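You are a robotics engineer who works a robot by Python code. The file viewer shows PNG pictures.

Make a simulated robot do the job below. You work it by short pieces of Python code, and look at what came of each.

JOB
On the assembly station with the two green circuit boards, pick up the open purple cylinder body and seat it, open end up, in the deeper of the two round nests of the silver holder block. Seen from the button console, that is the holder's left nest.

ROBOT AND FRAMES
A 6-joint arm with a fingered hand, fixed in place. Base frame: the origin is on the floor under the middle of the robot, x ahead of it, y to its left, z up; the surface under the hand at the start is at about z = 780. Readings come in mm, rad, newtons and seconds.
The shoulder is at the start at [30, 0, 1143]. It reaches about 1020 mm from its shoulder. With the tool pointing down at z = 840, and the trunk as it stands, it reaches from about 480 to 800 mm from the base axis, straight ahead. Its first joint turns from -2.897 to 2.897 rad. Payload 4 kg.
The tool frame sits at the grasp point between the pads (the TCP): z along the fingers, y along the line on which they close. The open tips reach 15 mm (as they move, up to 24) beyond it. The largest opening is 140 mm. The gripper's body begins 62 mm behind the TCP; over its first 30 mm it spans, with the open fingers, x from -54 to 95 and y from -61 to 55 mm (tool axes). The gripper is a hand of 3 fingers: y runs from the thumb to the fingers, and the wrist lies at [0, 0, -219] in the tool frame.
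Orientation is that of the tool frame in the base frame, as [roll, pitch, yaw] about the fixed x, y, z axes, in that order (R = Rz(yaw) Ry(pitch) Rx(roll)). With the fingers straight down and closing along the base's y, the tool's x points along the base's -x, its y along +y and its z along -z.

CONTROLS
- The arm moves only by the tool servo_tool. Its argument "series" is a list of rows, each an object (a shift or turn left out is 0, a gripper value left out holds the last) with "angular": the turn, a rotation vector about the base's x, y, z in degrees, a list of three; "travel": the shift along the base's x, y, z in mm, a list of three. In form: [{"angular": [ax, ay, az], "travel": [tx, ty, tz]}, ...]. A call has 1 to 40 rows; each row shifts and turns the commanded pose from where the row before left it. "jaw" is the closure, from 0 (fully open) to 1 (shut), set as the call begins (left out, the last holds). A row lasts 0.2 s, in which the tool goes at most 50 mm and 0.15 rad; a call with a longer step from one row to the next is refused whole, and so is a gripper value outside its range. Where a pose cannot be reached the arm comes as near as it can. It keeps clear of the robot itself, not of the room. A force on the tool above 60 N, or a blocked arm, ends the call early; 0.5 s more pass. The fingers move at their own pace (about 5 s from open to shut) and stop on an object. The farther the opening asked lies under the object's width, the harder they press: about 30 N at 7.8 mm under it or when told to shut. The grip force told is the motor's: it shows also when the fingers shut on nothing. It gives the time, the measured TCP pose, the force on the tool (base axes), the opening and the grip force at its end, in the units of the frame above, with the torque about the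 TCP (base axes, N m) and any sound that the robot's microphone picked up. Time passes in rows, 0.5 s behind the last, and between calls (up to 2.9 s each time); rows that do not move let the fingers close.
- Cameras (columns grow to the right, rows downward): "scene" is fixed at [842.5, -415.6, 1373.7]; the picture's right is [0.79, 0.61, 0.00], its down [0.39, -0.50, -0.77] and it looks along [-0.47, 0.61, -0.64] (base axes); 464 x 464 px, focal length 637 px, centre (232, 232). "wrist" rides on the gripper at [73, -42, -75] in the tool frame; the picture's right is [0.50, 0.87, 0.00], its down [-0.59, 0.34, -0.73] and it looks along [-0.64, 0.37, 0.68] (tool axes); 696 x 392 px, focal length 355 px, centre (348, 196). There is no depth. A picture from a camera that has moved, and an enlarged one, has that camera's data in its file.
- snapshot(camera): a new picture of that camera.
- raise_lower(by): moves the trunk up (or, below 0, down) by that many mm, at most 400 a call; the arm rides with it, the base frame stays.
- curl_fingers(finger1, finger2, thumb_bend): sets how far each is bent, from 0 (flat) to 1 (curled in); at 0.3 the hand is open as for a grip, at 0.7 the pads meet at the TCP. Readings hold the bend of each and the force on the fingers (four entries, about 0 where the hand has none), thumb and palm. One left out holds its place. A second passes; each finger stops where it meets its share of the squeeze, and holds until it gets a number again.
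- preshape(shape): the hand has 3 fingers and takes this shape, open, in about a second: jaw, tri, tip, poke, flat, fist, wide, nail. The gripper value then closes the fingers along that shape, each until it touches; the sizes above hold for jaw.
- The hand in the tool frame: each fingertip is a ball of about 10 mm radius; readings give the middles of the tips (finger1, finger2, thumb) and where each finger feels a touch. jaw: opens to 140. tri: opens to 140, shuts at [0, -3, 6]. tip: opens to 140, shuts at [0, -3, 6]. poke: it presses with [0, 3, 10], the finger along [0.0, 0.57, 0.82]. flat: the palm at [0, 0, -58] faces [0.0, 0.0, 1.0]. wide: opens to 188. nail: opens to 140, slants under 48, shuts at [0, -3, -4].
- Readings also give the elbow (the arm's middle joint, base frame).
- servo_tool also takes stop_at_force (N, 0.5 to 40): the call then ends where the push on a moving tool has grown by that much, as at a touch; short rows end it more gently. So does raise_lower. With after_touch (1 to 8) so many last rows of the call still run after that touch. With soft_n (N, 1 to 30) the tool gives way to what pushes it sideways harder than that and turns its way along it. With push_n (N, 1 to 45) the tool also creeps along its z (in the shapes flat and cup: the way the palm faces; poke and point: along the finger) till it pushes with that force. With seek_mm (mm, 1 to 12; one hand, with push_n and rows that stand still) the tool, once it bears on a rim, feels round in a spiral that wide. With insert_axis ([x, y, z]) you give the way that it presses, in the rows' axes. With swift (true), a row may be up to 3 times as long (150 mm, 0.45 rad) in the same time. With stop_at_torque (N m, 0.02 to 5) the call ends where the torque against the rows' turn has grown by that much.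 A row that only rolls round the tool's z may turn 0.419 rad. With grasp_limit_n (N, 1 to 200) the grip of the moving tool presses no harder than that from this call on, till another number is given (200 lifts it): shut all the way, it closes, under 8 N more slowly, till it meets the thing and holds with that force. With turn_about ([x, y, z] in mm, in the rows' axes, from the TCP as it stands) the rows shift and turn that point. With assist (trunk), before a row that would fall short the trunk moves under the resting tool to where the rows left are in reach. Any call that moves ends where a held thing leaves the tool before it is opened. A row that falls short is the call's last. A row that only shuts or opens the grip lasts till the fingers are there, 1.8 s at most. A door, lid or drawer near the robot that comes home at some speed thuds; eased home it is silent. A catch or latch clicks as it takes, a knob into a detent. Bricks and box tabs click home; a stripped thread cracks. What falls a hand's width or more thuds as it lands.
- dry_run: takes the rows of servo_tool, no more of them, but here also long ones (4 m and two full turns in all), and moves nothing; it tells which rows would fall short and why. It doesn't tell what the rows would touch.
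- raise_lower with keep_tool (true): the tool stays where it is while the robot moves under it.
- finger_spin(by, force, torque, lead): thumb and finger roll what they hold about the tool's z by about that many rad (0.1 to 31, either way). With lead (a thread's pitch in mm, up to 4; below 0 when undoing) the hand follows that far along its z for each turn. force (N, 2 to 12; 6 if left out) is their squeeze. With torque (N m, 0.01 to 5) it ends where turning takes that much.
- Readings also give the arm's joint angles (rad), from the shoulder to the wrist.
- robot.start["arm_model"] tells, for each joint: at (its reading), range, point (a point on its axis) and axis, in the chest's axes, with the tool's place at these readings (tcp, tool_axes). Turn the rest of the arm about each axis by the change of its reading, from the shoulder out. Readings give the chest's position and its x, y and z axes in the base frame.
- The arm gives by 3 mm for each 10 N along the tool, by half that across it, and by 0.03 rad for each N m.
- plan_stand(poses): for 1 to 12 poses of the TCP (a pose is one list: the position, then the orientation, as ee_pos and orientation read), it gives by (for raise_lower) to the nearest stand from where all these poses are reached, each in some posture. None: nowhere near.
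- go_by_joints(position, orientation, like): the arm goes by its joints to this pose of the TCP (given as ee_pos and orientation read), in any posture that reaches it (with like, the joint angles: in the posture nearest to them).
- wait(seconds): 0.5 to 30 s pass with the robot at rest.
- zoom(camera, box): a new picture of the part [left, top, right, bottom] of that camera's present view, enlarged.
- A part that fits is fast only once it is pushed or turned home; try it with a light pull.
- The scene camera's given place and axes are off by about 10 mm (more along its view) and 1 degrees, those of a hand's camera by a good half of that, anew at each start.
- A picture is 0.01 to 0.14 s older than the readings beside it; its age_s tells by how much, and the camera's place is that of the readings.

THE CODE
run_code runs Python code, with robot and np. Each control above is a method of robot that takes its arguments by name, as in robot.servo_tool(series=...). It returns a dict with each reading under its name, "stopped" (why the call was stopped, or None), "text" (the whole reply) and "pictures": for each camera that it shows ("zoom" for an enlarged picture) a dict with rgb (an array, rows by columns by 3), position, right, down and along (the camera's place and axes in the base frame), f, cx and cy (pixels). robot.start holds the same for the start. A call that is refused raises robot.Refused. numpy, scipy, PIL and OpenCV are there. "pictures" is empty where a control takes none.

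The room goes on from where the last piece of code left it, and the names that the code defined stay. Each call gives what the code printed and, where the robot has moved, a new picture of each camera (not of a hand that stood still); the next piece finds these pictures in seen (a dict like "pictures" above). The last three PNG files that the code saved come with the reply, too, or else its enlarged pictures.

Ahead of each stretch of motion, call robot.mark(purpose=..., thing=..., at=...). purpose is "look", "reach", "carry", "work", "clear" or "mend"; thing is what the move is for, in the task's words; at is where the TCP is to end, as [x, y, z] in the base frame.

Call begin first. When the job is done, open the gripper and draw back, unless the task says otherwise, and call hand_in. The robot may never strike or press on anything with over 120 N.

Request:
begin()

```text
The code runs in /workdir/runs/start0.
clock: 0.0
ee_pos: [486.2, 20.5, 1014.7]
orientation: [3.14, -0.001, -3.142]
force: [0.3, -0.9, -1.1]
wrist_torque: [0.01, -0.03, -0.02]
gripper_width: 140.0
grasp_force: 0.1
shape: jaw
bend: [0.3, 0.3, 0.3]
finger forces: [0.1, 0.0, 0.1, 0.0, 0.0, 0.0]
fingertips: [[70.1, 40.2, 6.1], [-70.7, 40.2, 6.1], [-0.3, -80.1, 6.6]]
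joint angles: [-0.044, 0.37, 0.0, 2.405, 0.0, 1.571, -1.527]
elbow: [160.6, 5.7, 1485.6]
trunk travel left (down, up): [-143.0, 447.0]
chest position: [0.5, 0.6, 1142.9]
chest axes: [[1.0, -0.0002, -0.0002], [0.0002, 1.0, -0.0001], [0.0002, 0.0001, 1.0]]
at 0 s; pictures: scene, wrist
```

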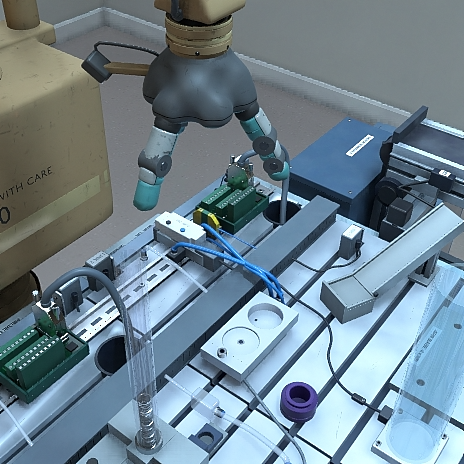

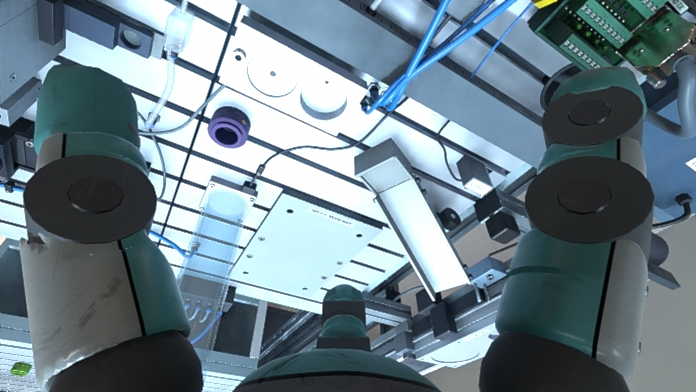

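```python
from PIL import Image
import json
for k,v in robot.start.items():
    if k not in ('pictures','text'): print(k, v)
for c,p in robot.start['pictures'].items():
    print(c,{k:v for k,v in p.items() if k!='rgb'})
z1=robot.zoom(camera='scene',box=[190,275,330,435])
z2=robot.zoom(camera='wrist',box=[190,20,380,160])
for z in (z1,z2):
    print(z['text']); print({k:(v if k!='rgb' else v.shape) for k,v in z['pictures']['zoom'].items()})
```

```text
stopped None
clock 0.0
ee_pos [486.2, 20.5, 1014.7]
orientation [3.14, -0.001, -3.142]
force [0.3, -0.9, -1.1]
wrist_torque [0.01, -0.03, -0.02]
gripper_width 140.0
grasp_force 0.1
shape jaw
bend [0.3, 0.3, 0.3]
finger forces [0.1, 0.0, 0.1, 0.0, 0.0, 0.0]
fingertips [[70.1, 40.2, 6.1], [-70.7, 40.2, 6.1], [-0.3, -80.1, 6.6]]
joint angles [-0.044, 0.37, 0.0, 2.405, 0.0, 1.571, -1.527]
elbow [160.6, 5.7, 1485.6]
trunk travel left (down, up) [-143.0, 447.0]
chest position [0.5, 0.6, 1142.9]
chest axes [[1.0, -0.0002, -0.0002], [0.0002, 1.0, -0.0001], [0.0002, 0.0001, 1.0]]
arm_model {'at': [-0.04416, 0.36984, 0.0, 2.40524, 0.0, 1.5708, -1.52646], 'range': [[-2.86234, 2.86234], [-0.90757, 1.46608], [0.0, 0.0], [0.48869, 2.9147], [-2.86234, 2.86234], [-2.00713, 2.00713], [-3.00197, 3.00197]], 'point': [[29.8, -0.1, -165.4], [29.8, -0.1, 0.3], [69.2, 1.7, 102.1], [161.1, 5.7, 339.7], [386.6, 15.7, 90.8], [486.5, 20.1, 90.8], [486.5, 20.1, 25.8]], 'axis': [[0.0002, 0.0001, -1.0], [0.0, 0.0, 0.0], [0.0, 0.0, 0.0], [0.0, 0.0, 0.0], [0.999, 0.0441, 0.0002], [-0.0441, 0.999, 0.0], [0.0003, 0.0, -1.0]], 'slides': [False, False, False, False, False, False, False], 'tcp': [486.6, 20.1, -128.2], 'tool_axes': [[-1.0, 0.0002, -0.0003], [0.0002, 1.0, 0.0], [0.0003, 0.0, -1.0]]}
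scene {'position': array([ 842.5, -415.6, 1373.7]), 'right': array([0.79  , 0.6131, 0.    ]), 'down': array([ 0.3903, -0.5029, -0.7712]), 'along': array([-0.4729,  0.6093, -0.6366]), 'f': 637.4, 'cx': 232.0, 'cy': 232.0, 'age_s': 0.089}
wrist {'position': array([ 412.8,  -22.3, 1090.1]), 'right': array([-5.00e-01,  8.66e-01, -8.00e-04]), 'down': array([0.5873, 0.3398, 0.7346]), 'along': array([ 0.6365,  0.3669, -0.6785]), 'f': 355.4, 'cx': 348.0, 'cy': 196.0, 'age_s': 0.033}
2.90 times; it has an f, cx and cy of its own
{'position': array([ 842.5, -415.6, 1373.7]), 'right': array([0.79  , 0.6131, 0.    ]), 'down': array([ 0.3903, -0.5029, -0.7712]), 'along': array([-0.4729,  0.6093, -0.6366]), 'f': 1848.5, 'cx': 150.8, 'cy': -124.7, 'age_s': 0.089, 'rgb': (464, 464, 3)}
2.80 times; it has an f, cx and cy of its own
{'position': array([ 412.8,  -22.3, 1090.1]), 'right': array([-5.00e-01,  8.66e-01, -8.00e-04]), 'down': array([0.5873, 0.3398, 0.7346]), 'along': array([ 0.6365,  0.3669, -0.6785]), 'f': 995.1, 'cx': 524.4, 'cy': 492.8, 'age_s': 0.033, 'rgb': (392, 696, 3)}
at 0 s; pictures: 002_zoom.png, 003_zoom.png
```

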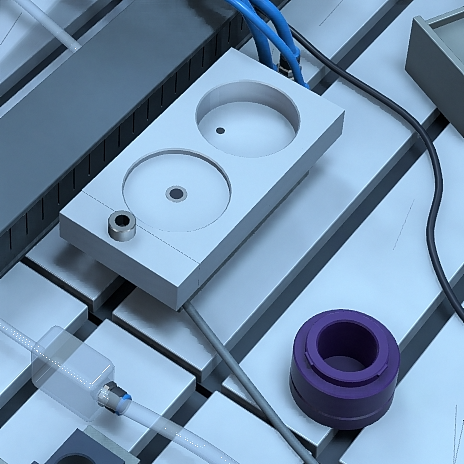

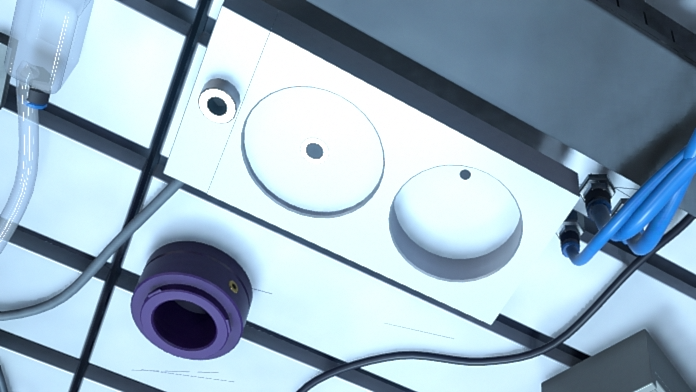

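```python
def Z(cam,box,name):
    p=robot.zoom(camera=cam,box=box)['pictures']['zoom']
    Image.fromarray(p['rgb']).save(name+'.png'); return p
sc=Z('scene',[260,362,338,440],'sc')
sn=Z('scene',[226,278,304,356],'sn')
wc=Z('wrist',[170,94,286,160],'wc')
for p in (sc,sn,wc): print(p['f'],p['cx'],p['cy'])
```

```text
3791.8 -166.6 -773.3
3791.8 35.7 -273.6
2110.8 1060.7 605.8
at 0 s; pictures: sc.png, sn.png, wc.png
```

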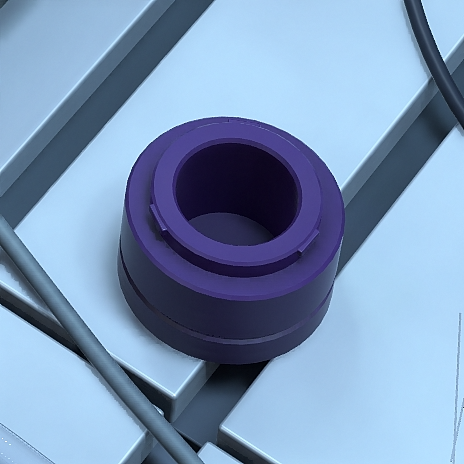

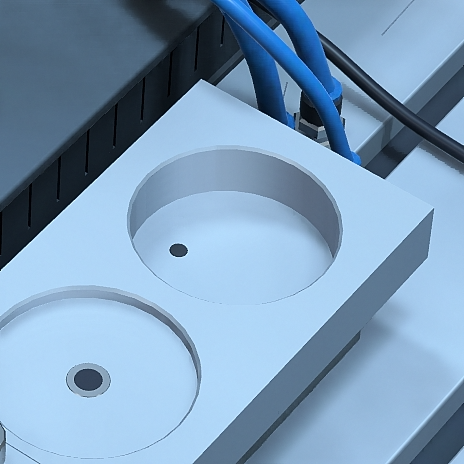

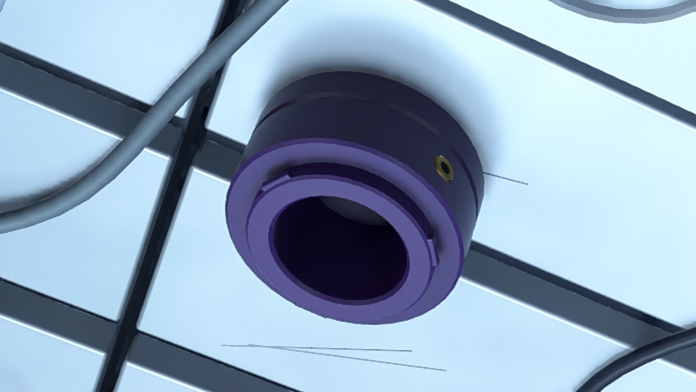

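```python
wn=Z('wrist',[266,66,382,132],'wn')
a=Z('scene',[60,230,294,464],'sa')
b=Z('scene',[230,200,464,464],'sb')
```

```text
at 0 s; pictures: wn.png, sa.png, sb.png
```

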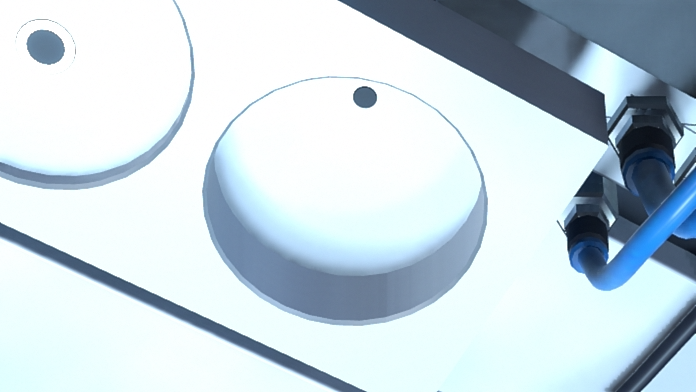

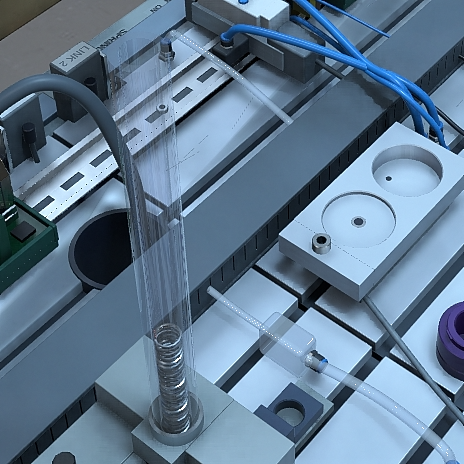

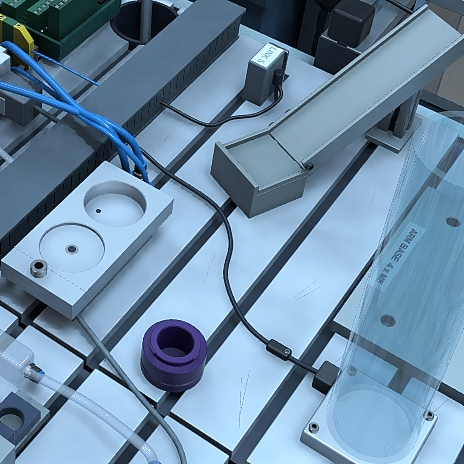

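```python
def ray(p,u,v):
    d=np.array(p['along'])+np.array(p['right'])*(u-p['cx'])/p['f']+np.array(p['down'])*(v-p['cy'])/p['f']
    return np.array(p['position'],float), d/np.linalg.norm(d)
def tri(*obs):
    A=np.zeros((3,3));b=np.zeros(3);rs=[ray(*o) for o in obs]
    for o,d in rs:
        M=np.eye(3)-np.outer(d,d);A+=M;b+=M@o
    x=np.linalg.solve(A,b)
    return x.round(1),[round(float(np.linalg.norm(np.cross(x-o,d))),1) for o,d in rs]
def onz(p,u,v,z):
    o,d=ray(p,u,v);return (o+d*(z-o[2])/d[2])
def proj(p,X):
    d=np.array(X,float)-p['position'];w=d@p['along']
    return np.stack([p['cx']+p['f']*(d@p['right'])/w,p['cy']+p['f']*(d@p['down'])/w],-1)
S0=robot.start['pictures']['scene'];W0=robot.start['pictures']['wrist']
Z1=z1['pictures']['zoom'];Z2=z2['pictures']['zoom']
print('cyl top',tri((sc,238,193),(wc,340,249)))
print('nest top',tri((sn,234.5,225),(wn,345,200)))
print('nest hole',tri((sn,178.5,250),(wn,365,97)))
print('shallow hole',tri((sn,88,380),(wn,45,47)))
print('screw',tri((Z1,122,220),(Z2,217,106)))
print('corner',tri((Z1,344,110),(Z2,493,324)))
print('corner',tri((Z1,177,287),(Z2,164,173)))
print('table corner',tri((sc,172,394),(wc,205,128)))
t1=Z('wrist',[120,150,380,392],'t1')
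t2=Z('wrist',[0,0,260,200],'t2')
t3=Z('scene',[60,0,320,260],'t3')
```

```text
cyl top (array([650.4, -29.3, 808.3]), [14.3, 14.3])
nest top (array([560.5,  30.8, 821.5]), [13.9, 13.9])
nest hole (array([550.3,  27.8, 810.1]), [14.7, 14.7])
shallow hole (array([561.4, -15.4, 816.9]), [15.2, 15.2])
screw (array([557.8, -43.9, 824.2]), [15.5, 15.5])
corner (array([587.9,  58.5, 822.2]), [13.6, 13.6])
corner (array([590. , -51.5, 817. ]), [15.6, 15.6])
table corner (array([657.5, -56.6, 784. ]), [15.2, 15.2])
at 0 s; pictures: t1.png, t2.png, t3.png
```

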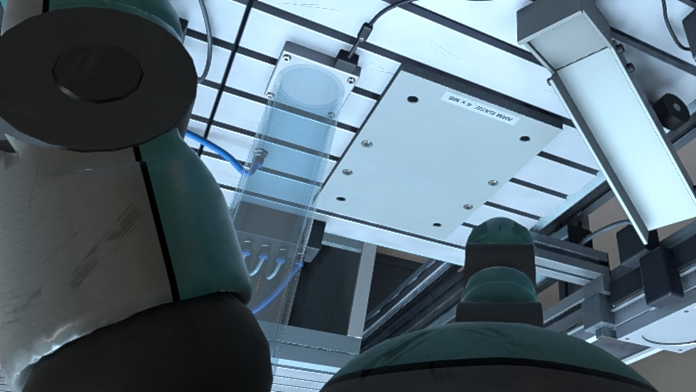

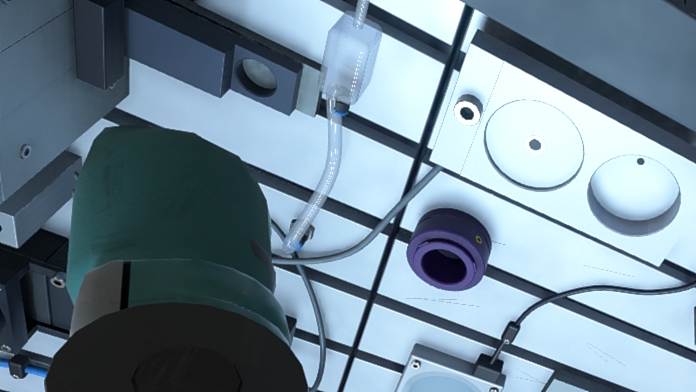

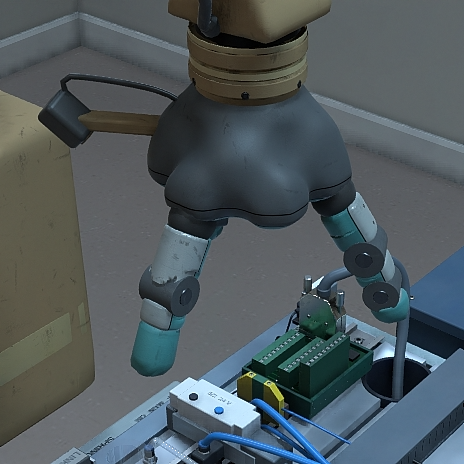

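```python
from scipy.spatial.transform import Rotation as Rot
from PIL import ImageDraw
def pose(r): return np.array(r['ee_pos'],float), Rot.from_euler('xyz',r['orientation']).as_matrix()
p0,R0=pose(robot.start)
tips0=np.array(robot.start['fingertips'])@R0.T+p0
print(tips0)
def draw(p,pts,name,rad=10,scale=2):
    im=Image.fromarray(p['rgb']).resize((p['rgb'].shape[1]*scale,p['rgb'].shape[0]*scale),Image.LANCZOS);d=ImageDraw.Draw(im)
    for X in pts:
        u,v=proj(p,X)*scale;r=rad*p['f']/((X-p['position'])@p['along'])*scale
        d.ellipse([u-r,v-r,u+r,v+r],outline=(255,0,0))
    im.save(name+'.png')
draw(t3,tips0,'o1');draw(W0,tips0,'o2')
print(proj(t3,tips0),proj(W0,tips0))
```

```text
[[ 416.11038416   60.73821829 1008.73413539]
 [ 556.91030208   60.68086394 1008.59333541]
 [ 486.46064814  -59.58949972 1007.97214024]]
[[236.62605585 218.43701948]
 [421.82910301 293.93877647]
 [191.06007118 347.8407846 ]] [[632.71103036  76.11378516]
 [347.74263785 302.05094622]
 [ 72.0106054   77.13853059]]
at 0 s; pictures: o1.png, o2.png
```

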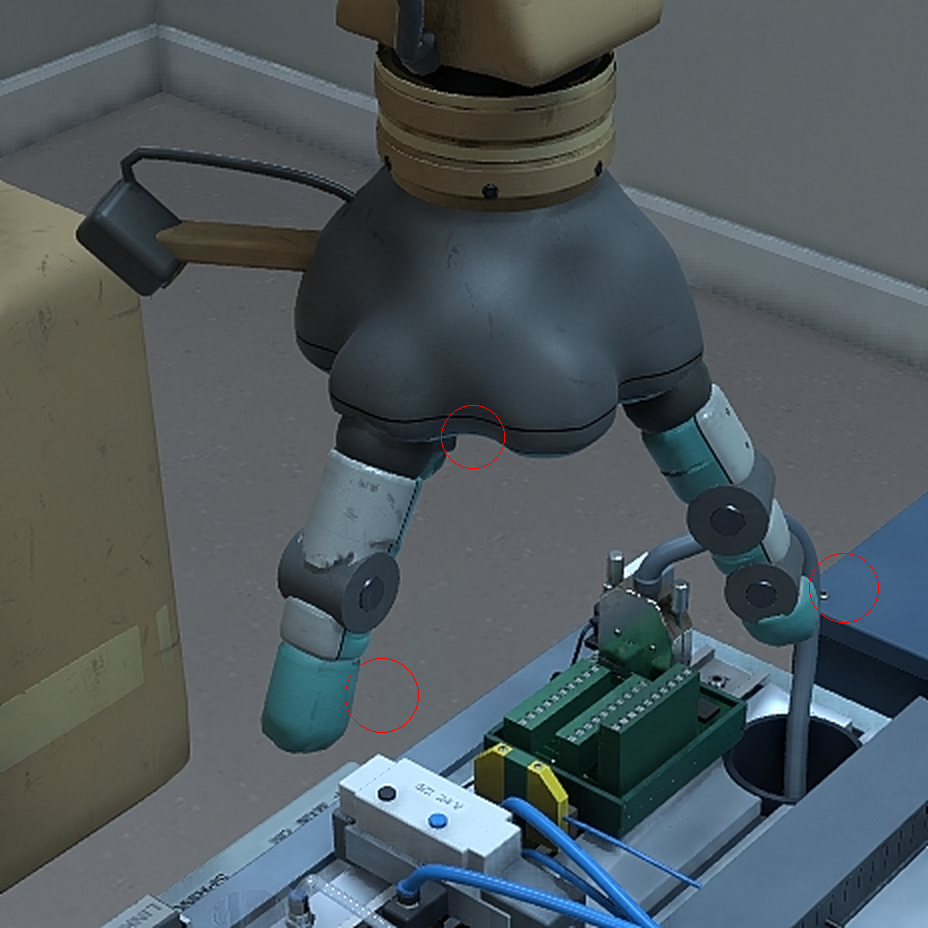

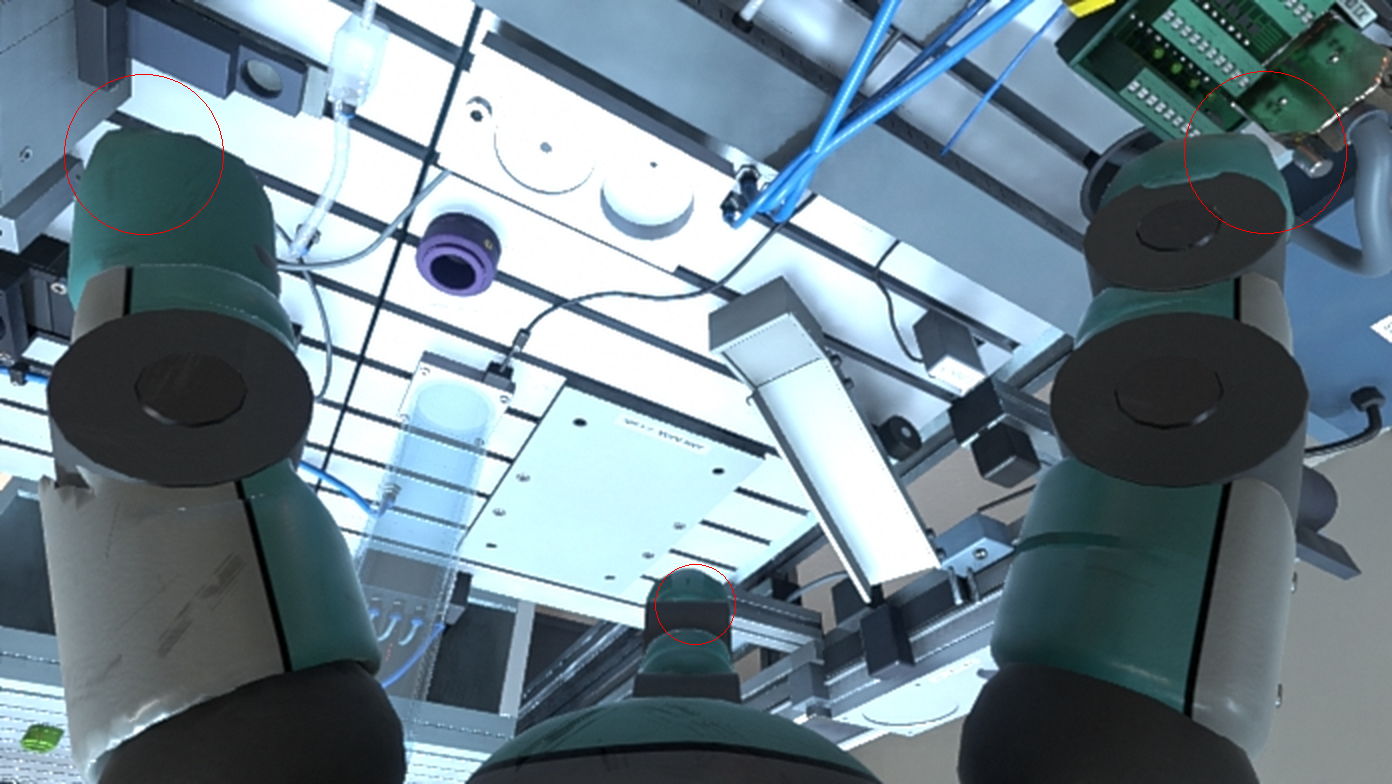

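```python
import cv2
def mosaic(cam,k=4,box=None):
    base=robot.snapshot(camera=cam)['pictures'][cam]
    H,W=base['rgb'].shape[:2]
    if box is None: box=[0,0,W,H]
    out=np.zeros(((box[3]-box[1])*k,(box[2]-box[0])*k,3),np.uint8)
    P=dict(base);P['f']=base['f']*k;P['cx']=(base['cx']-box[0])*k;P['cy']=(base['cy']-box[1])*k
    w,h=W//k,H//k
    xs=np.linspace(box[0],max(box[0],box[2]-w),int(np.ceil((box[2]-box[0]-4)/(w-4)))).round().astype(int)
    ys=np.linspace(box[1],max(box[1],box[3]-h),int(np.ceil((box[3]-box[1]-4)/(h-4)))).round().astype(int)
    for y in ys:
        for x in xs:
            p=robot.zoom(camera=cam,box=[int(x),int(y),int(x+w),int(y+h)])['pictures']['zoom']
            s=P['f']/p['f']
            M=np.array([[s,0,P['cx']-0.5-s*(p['cx']-0.5)],[0,s,P['cy']-0.5-s*(p['cy']-0.5)]])
            im=cv2.warpAffine(p['rgb'],M,(out.shape[1],out.shape[0]),flags=cv2.INTER_LINEAR,borderMode=cv2.BORDER_REPLICATE)
            m=cv2.warpAffine(np.ones(p['rgb'].shape[:2],np.uint8),M,(out.shape[1],out.shape[0]),flags=cv2.INTER_NEAREST)
            out[m>0]=im[m>0]
    P['rgb']=out;return P
MS0=mosaic('scene',4);MW0=mosaic('wrist',4)
Image.fromarray(MS0['rgb']).save('MS0.png');Image.fromarray(MW0['rgb']).save('MW0.png')
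```

```text
at 0 s; pictures: MS0.png
```

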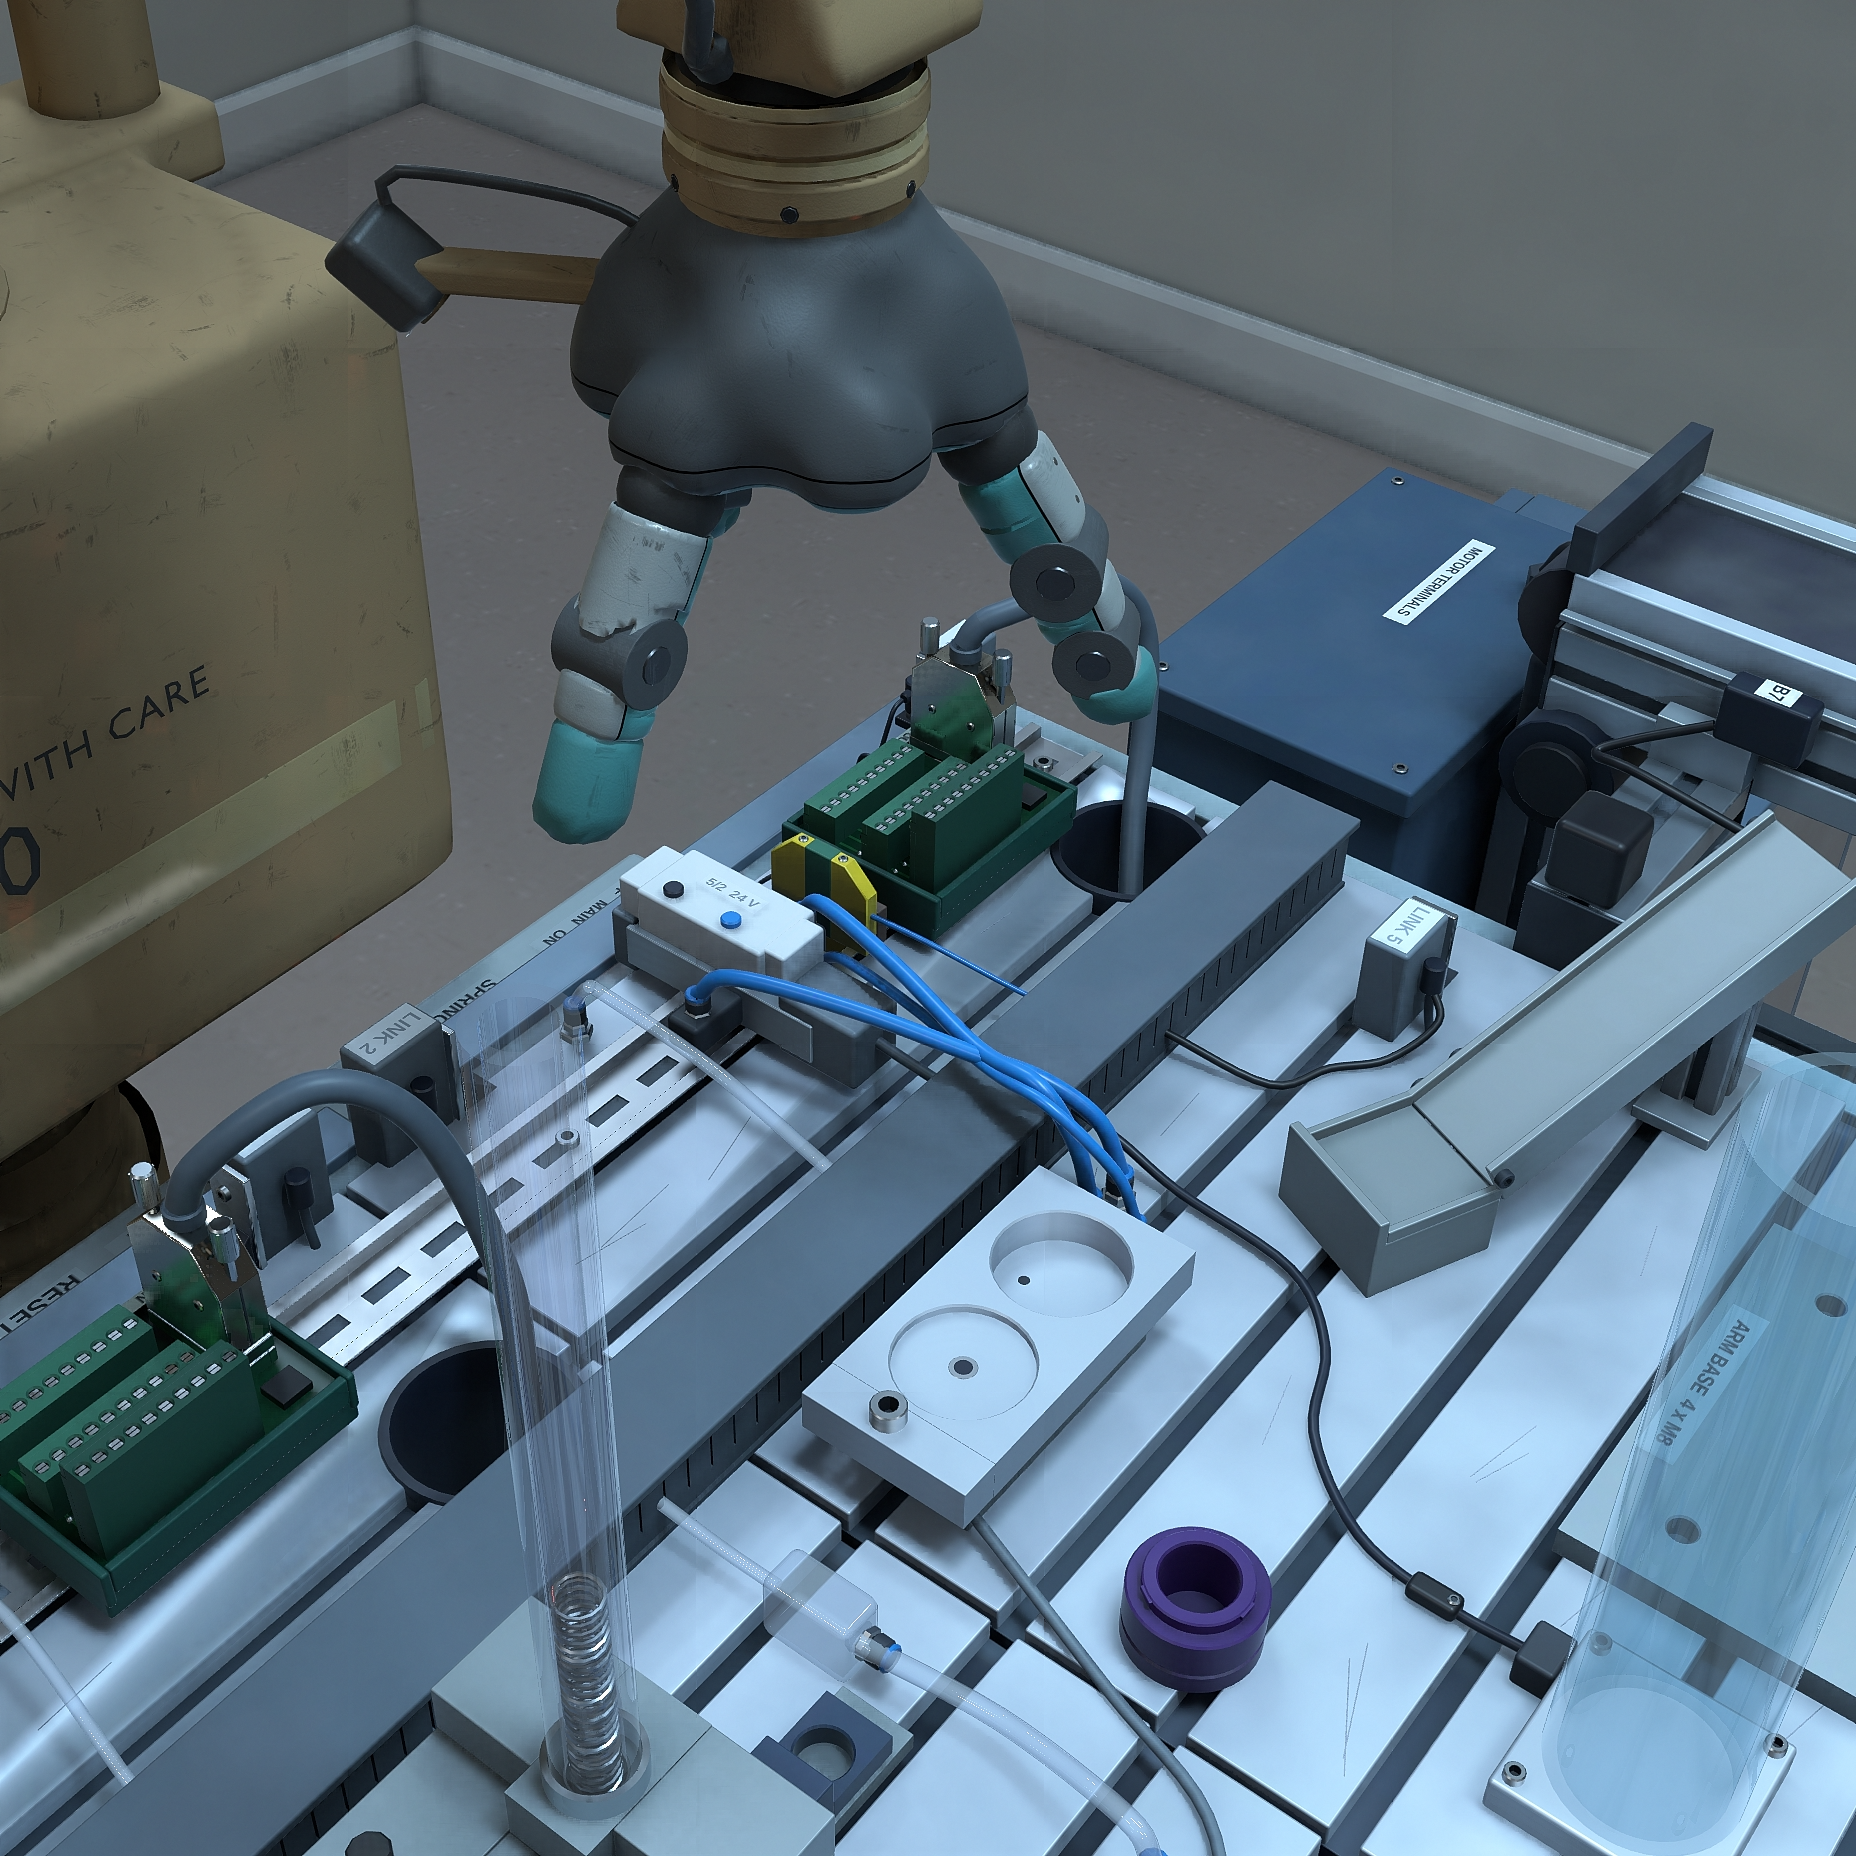

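```python
def crop(P,box,s=1):
    Q=dict(P);im=P['rgb'][box[1]:box[3],box[0]:box[2]]
    if s!=1: im=cv2.resize(im,None,fx=s,fy=s,interpolation=cv2.INTER_CUBIC)
    Q['rgb']=im;Q['f']=P['f']*s;Q['cx']=(P['cx']-box[0])*s;Q['cy']=(P['cy']-box[1])*s;return Q
def save(P,n): Image.fromarray(P['rgb']).save(n+'.png')
WA=crop(MW0,[500,0,1500,1200]);WB=crop(MW0,[1200,0,2200,1200])
save(WA,'WA');save(WB,'WB')
```

```text
at 0 s; pictures: WA.png, WB.png
```

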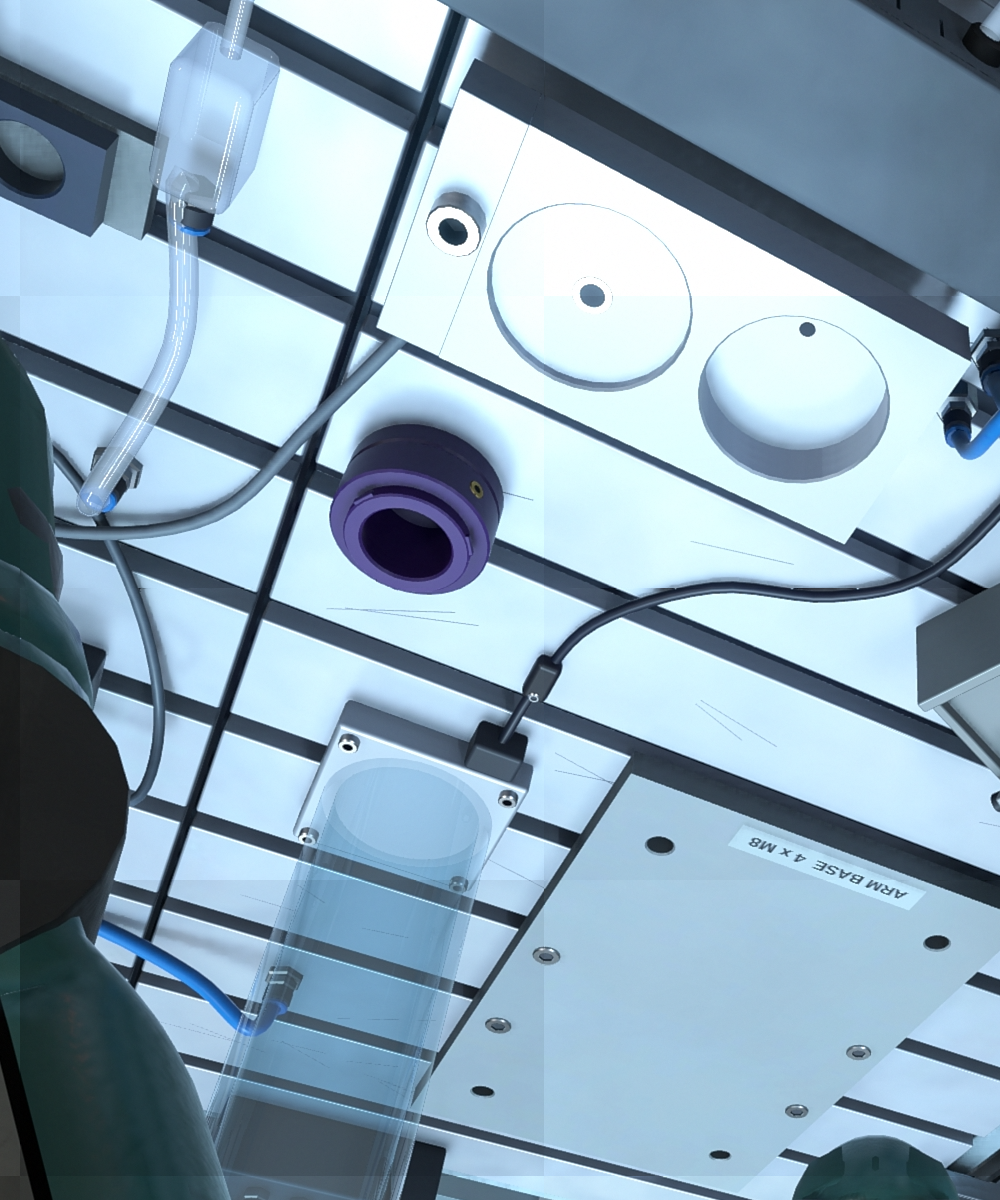

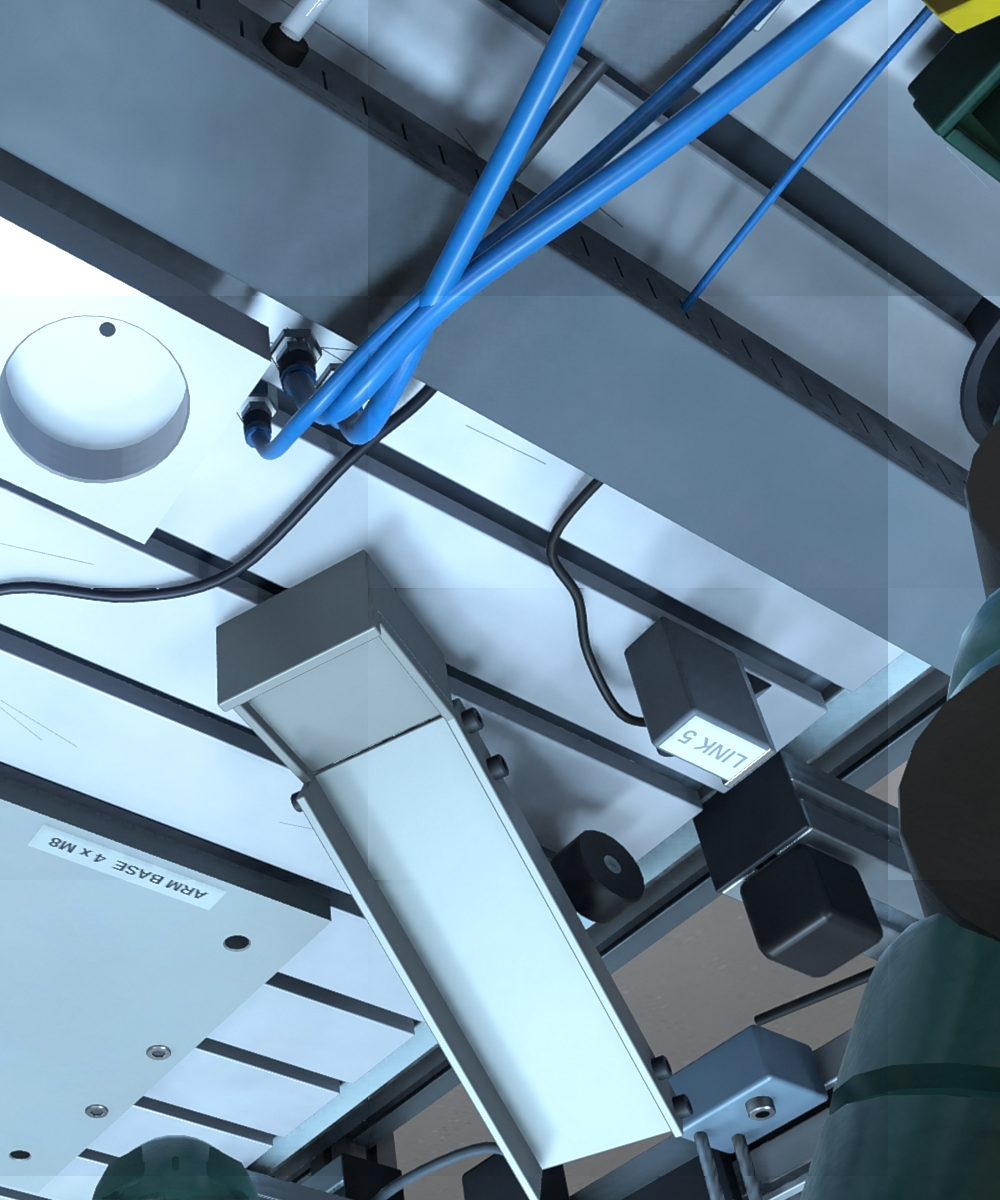

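```python
from scipy.optimize import least_squares
def tag(P,kind,r=None):
    P['kind']=kind
    if r is not None: P['tp'],P['tR']=pose(r)
    return P
for P in (MS0,S0,sc,sn,Z1,t3): tag(P,'s')
for P in (MW0,WA,WB,W0,wc,wn,Z2,t1,t2): tag(P,'w',robot.start)
def corr(P,c):
    Q=dict(P);B=np.stack([P['right'],P['down'],P['along']],1)
    d=c[:6] if P['kind']=='s' else c[6:12]
    Q['position']=P['position']+B@d[:3]
    B2=B@Rot.from_rotvec(np.radians(d[3:])).as_matrix()
    Q['right'],Q['down'],Q['along']=B2.T;return Q
OBS={
'nh':[(MS0,1024,1280),(WA,807,329)],
'sh':[(MS0,963,1367),(WA,592.5,295.5)],
'hs':[(MS0,888.5,1404),(WA,453,231)],
'c1':[(MS0,1195,1252),(WA,846,544)],
'c2':[(MS0,965,1497),(WA,377,327)],
'c3':[(MS0,803,1395),(WA,461,88)],
'c4':[(MS0,1039,1165),(WA,971,360)],
'clip':[(MS0,1453,1600),(WA,534,697)],
'b1':[(MS0,1515,1771),(WA,348,745)],
'b2':[(MS0,1602,1641),(WA,508,800)],
'b3':[(MS0,1779,1744),(WA,458,885)],
'a1':[(MS0,1683,1529),(WA,660,845)],
'a2':[(MS0,1831,1305),(WA,937,942)],
't1':[(MS0,1345,1776),(WA,327,608)],
't2':[(MS0,1363,1632),(WA,478,625)],
't3':[(MS0,1535,1426),(WA,776,746)],
't4':[(MS0,1262,1444),(WA,691,541)],
't5':[(MS0,1290,1376),(WA,793,564)],
't6':[(MS0,1161,1135),(WB,466,425)],
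't7':[(MS0,1198,1093),(WB,546,463)],
'l1':[(MS0,1378,938),(WB,694,715)],
'l2':[(MS0,1412,956),(WB,660,744)],
}
LEVEL=[['c1','c2','c3','c4'],['b1','b2','b3'],['a1','a2'],['t1','t2','t3','t4','t5','t6','t7'],['l1','l2']]
KNOWN=[(MS0,581,800,tips0[2],6),(MS0,1112,680,tips0[1],8),(W0,345,303,tips0[1],4)]
def solve(verbose=True):
    names=list(OBS);X0=np.array([tri(*OBS[n])[0] for n in names])
    def res(x):
        c=x[:12];X=dict(zip(names,x[12:].reshape(-1,3)));r=[];cache={}
        def C(P):
            if id(P) not in cache: cache[id(P)]=corr(P,c)
            return cache[id(P)]
        for n in names:
            for P,u,v in OBS[n]: r+=list((proj(C(P),X[n])-[u,v])/1.5)
        for P,u,v,K,s in KNOWN: r+=list((proj(C(P),K)-[u,v])/s)
        for g in LEVEL:
            z=np.array([X[n][2] for n in g]);r+=list((z-z.mean())/0.3)
        r+=list(c/np.array([10,10,15,1,1,1,5,5,8,.6,.6,.6]))
        r.append((X['t2'][2]-780)/6)
        return np.array(r)
    s=least_squares(res,np.r_[np.zeros(12),X0.ravel()],loss='soft_l1',f_scale=2)
    cov=np.linalg.inv(s.jac.T@s.jac);sd=np.sqrt(np.diag(cov))
    c=s.x[:12];X=dict(zip(names,s.x[12:].reshape(-1,3)))
    if verbose:
        print(c.round(2),sd[:12].round(2),s.cost)
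        for i,n in enumerate(names): print(n,X[n].round(1),sd[12+3*i:15+3*i].round(1),[(proj(corr(P,c),X[n])-[u,v]).round(1).tolist() for P,u,v in OBS[n]])
        for P,u,v,K,_ in KNOWN: print((proj(corr(P,c),K)-[u,v]).round(1))
    return c,X
np.set_printoptions(suppress=True,linewidth=160)
cal,X=solve()
def T(*obs): return tri(*[(corr(P,cal),u,v) for P,u,v in obs])
print('cyl top',T((sc,238,193),(wc,340,249)))
print('nest top',T((sn,234.5,225),(wn,345,200)))
```

```text
[  4.91  -6.74  10.09  -0.08   1.4   -0.46   0.39  -3.07 -10.96   0.19   0.35   0.29] [5.52 3.2  8.3  0.26 0.48 0.36 2.27 1.96 2.23 0.3  0.44 0.37] 14.890073977055827
nh [555.7  41.1 800.7] [1.8 2.2 3.1] [[-0.3, 0.2], [0.1, 0.2]]
sh [566.3  -4.8 810.8] [1.8 2.  3. ] [[0.0, -0.0], [-0.0, -0.0]]
hs [562.2 -34.7 819.6] [1.8 2.  2.9] [[-0.6, 0.3], [0.2, 0.4]]
c1 [595.7  73.1 813. ] [2.1 2.4 3. ] [[1.3, -0.9], [-0.5, -1.2]]
c2 [595.1 -42.7 812.9] [2.  2.1 3. ] [[0.5, -0.3], [-0.2, -0.4]]
c3 [537.7 -42.3 812.9] [1.7 2.  2.9] [[-0.5, -0.5], [-0.2, 0.4]]
c4 [537.9  73.2 813. ] [1.8 2.4 3. ] [[-0.3, 1.0], [0.5, 0.2]]
clip [710.1  29.1 786.2] [3.1 2.6 3.4] [[0.5, -0.4], [-0.4, -0.6]]
b1 [749.2 -13.8 793.9] [3.6 2.7 3.4] [[-0.0, 0.6], [0.6, -0.3]]
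b2 [749.6  36.1 793.8] [3.6 2.9 3.4] [[-0.2, 0.3], [0.2, 0.3]]
b3 [799.6  35.7 793.7] [4.2 3.1 3.4] [[-0.7, -0.0], [-0.1, 1.6]]
a1 [750.8  87.7 789.5] [3.6 3.1 3.5] [[0.1, 0.1], [0.1, -0.2]]
a2 [751.5 195.2 789.5] [3.9 4.1 3.5] [[0.1, -0.4], [-0.3, -0.1]]
t1 [712.2 -33.1 780.4] [3.2 2.6 3.4] [[-0.4, -0.9], [-0.8, 1.0]]
t2 [695.    7.  781.1] [3.  2.5 3.4] [[0.2, 4.0], [3.0, -1.4]]
t3 [698.7 103.6 780.5] [3.1 3.1 3.4] [[0.2, -1.1], [-0.9, -0.1]]
t4 [638.2  47.4 780.6] [2.4 2.5 3.4] [[0.2, -0.5], [-0.4, -0.1]]
t5 [631.4  75.2 780.6] [2.4 2.6 3.4] [[0.5, -1.1], [-0.7, -0.4]]
t6 [544.1 137.8 780.6] [2.1 3.1 3.4] [[-0.0, 0.1], [0.1, 0.0]]
t7 [542.8 163.1 780.6] [2.2 3.4 3.4] [[0.3, -0.5], [-0.3, -0.3]]
l1 [569.  229.5 818.4] [2.6 4.  3.1] [[-0.4, 1.8], [0.8, 0.6]]
l2 [582.3 229.3 818.3] [2.7 4.  3.1] [[-0.5, -0.1], [-0.1, 0.6]]
[ 0.1 -0.8]
[-2.5 -0. ]
[ 0.4 -0.1]
cyl top (array([656.8, -20.2, 804.6]), [0.1, 0.1])
nest top (array([566.4,  44. , 812.6]), [0.3, 0.3])
at 0 s; pictures: none, as the robot has not moved
```

```python
def circ(c,r,n=90):
    a=np.linspace(0,2*np.pi,n);return np.array(c,float)+np.stack([r*np.cos(a),r*np.sin(a),0*a],1)
def over(P,curves,name,s=2,col=(255,255,0)):
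    Q=corr(P,cal);im=Image.fromarray(P['rgb']).resize((int(P['rgb'].shape[1]*s),int(P['rgb'].shape[0]*s)),Image.LANCZOS);d=ImageDraw.Draw(im)
    for C in curves:
        for u,v in proj(Q,C)*s: d.ellipse([u-1,v-1,u+1,v+1],fill=col)
    im.save(name+'.png')
def fitc(P,pts,z):
    Q=corr(P,cal);A=np.array([onz(Q,u,v,z)[:2] for u,v in pts])
    s=least_squares(lambda x:np.linalg.norm(A-x[:2],axis=1)-x[2],np.r_[A.mean(0),20]);return s.x.round(2),s.fun.round(2)
print('nest',fitc(sn,[(127,222),(342,226),(235,145),(235,305)],812.9),fitc(wn,[(203,195),(487,205),(340,76),(350,325)],812.9))
cx,cy=656.8,-20.2
cs=[circ([cx,cy,780.6],20),circ([cx,cy,799.6],20),circ([cx,cy,804.6],15),circ([cx,cy,804.6],11.5)]
over(sc,cs,'o1');over(wc,cs,'o2')
print('spring tube',onz(corr(MS0,cal),595,1762,835))
cs=[circ([774.5,11,z],24) for z in (794,950,1000,1050)]
over(crop(MS0,[1056,956,1856,1856]),cs,'o3',1)
```

```text
nest (array([566.37,  44.54,  21.62]), array([-0.09, -0.09,  0.09,  0.09])) (array([567.08,  44.24,  21.59]), array([-0., -0.,  0.,  0.]))
spring tube [ 581.54879104 -173.15498914  835.        ]
at 0 s; pictures: o1.png, o2.png, o3.png
```

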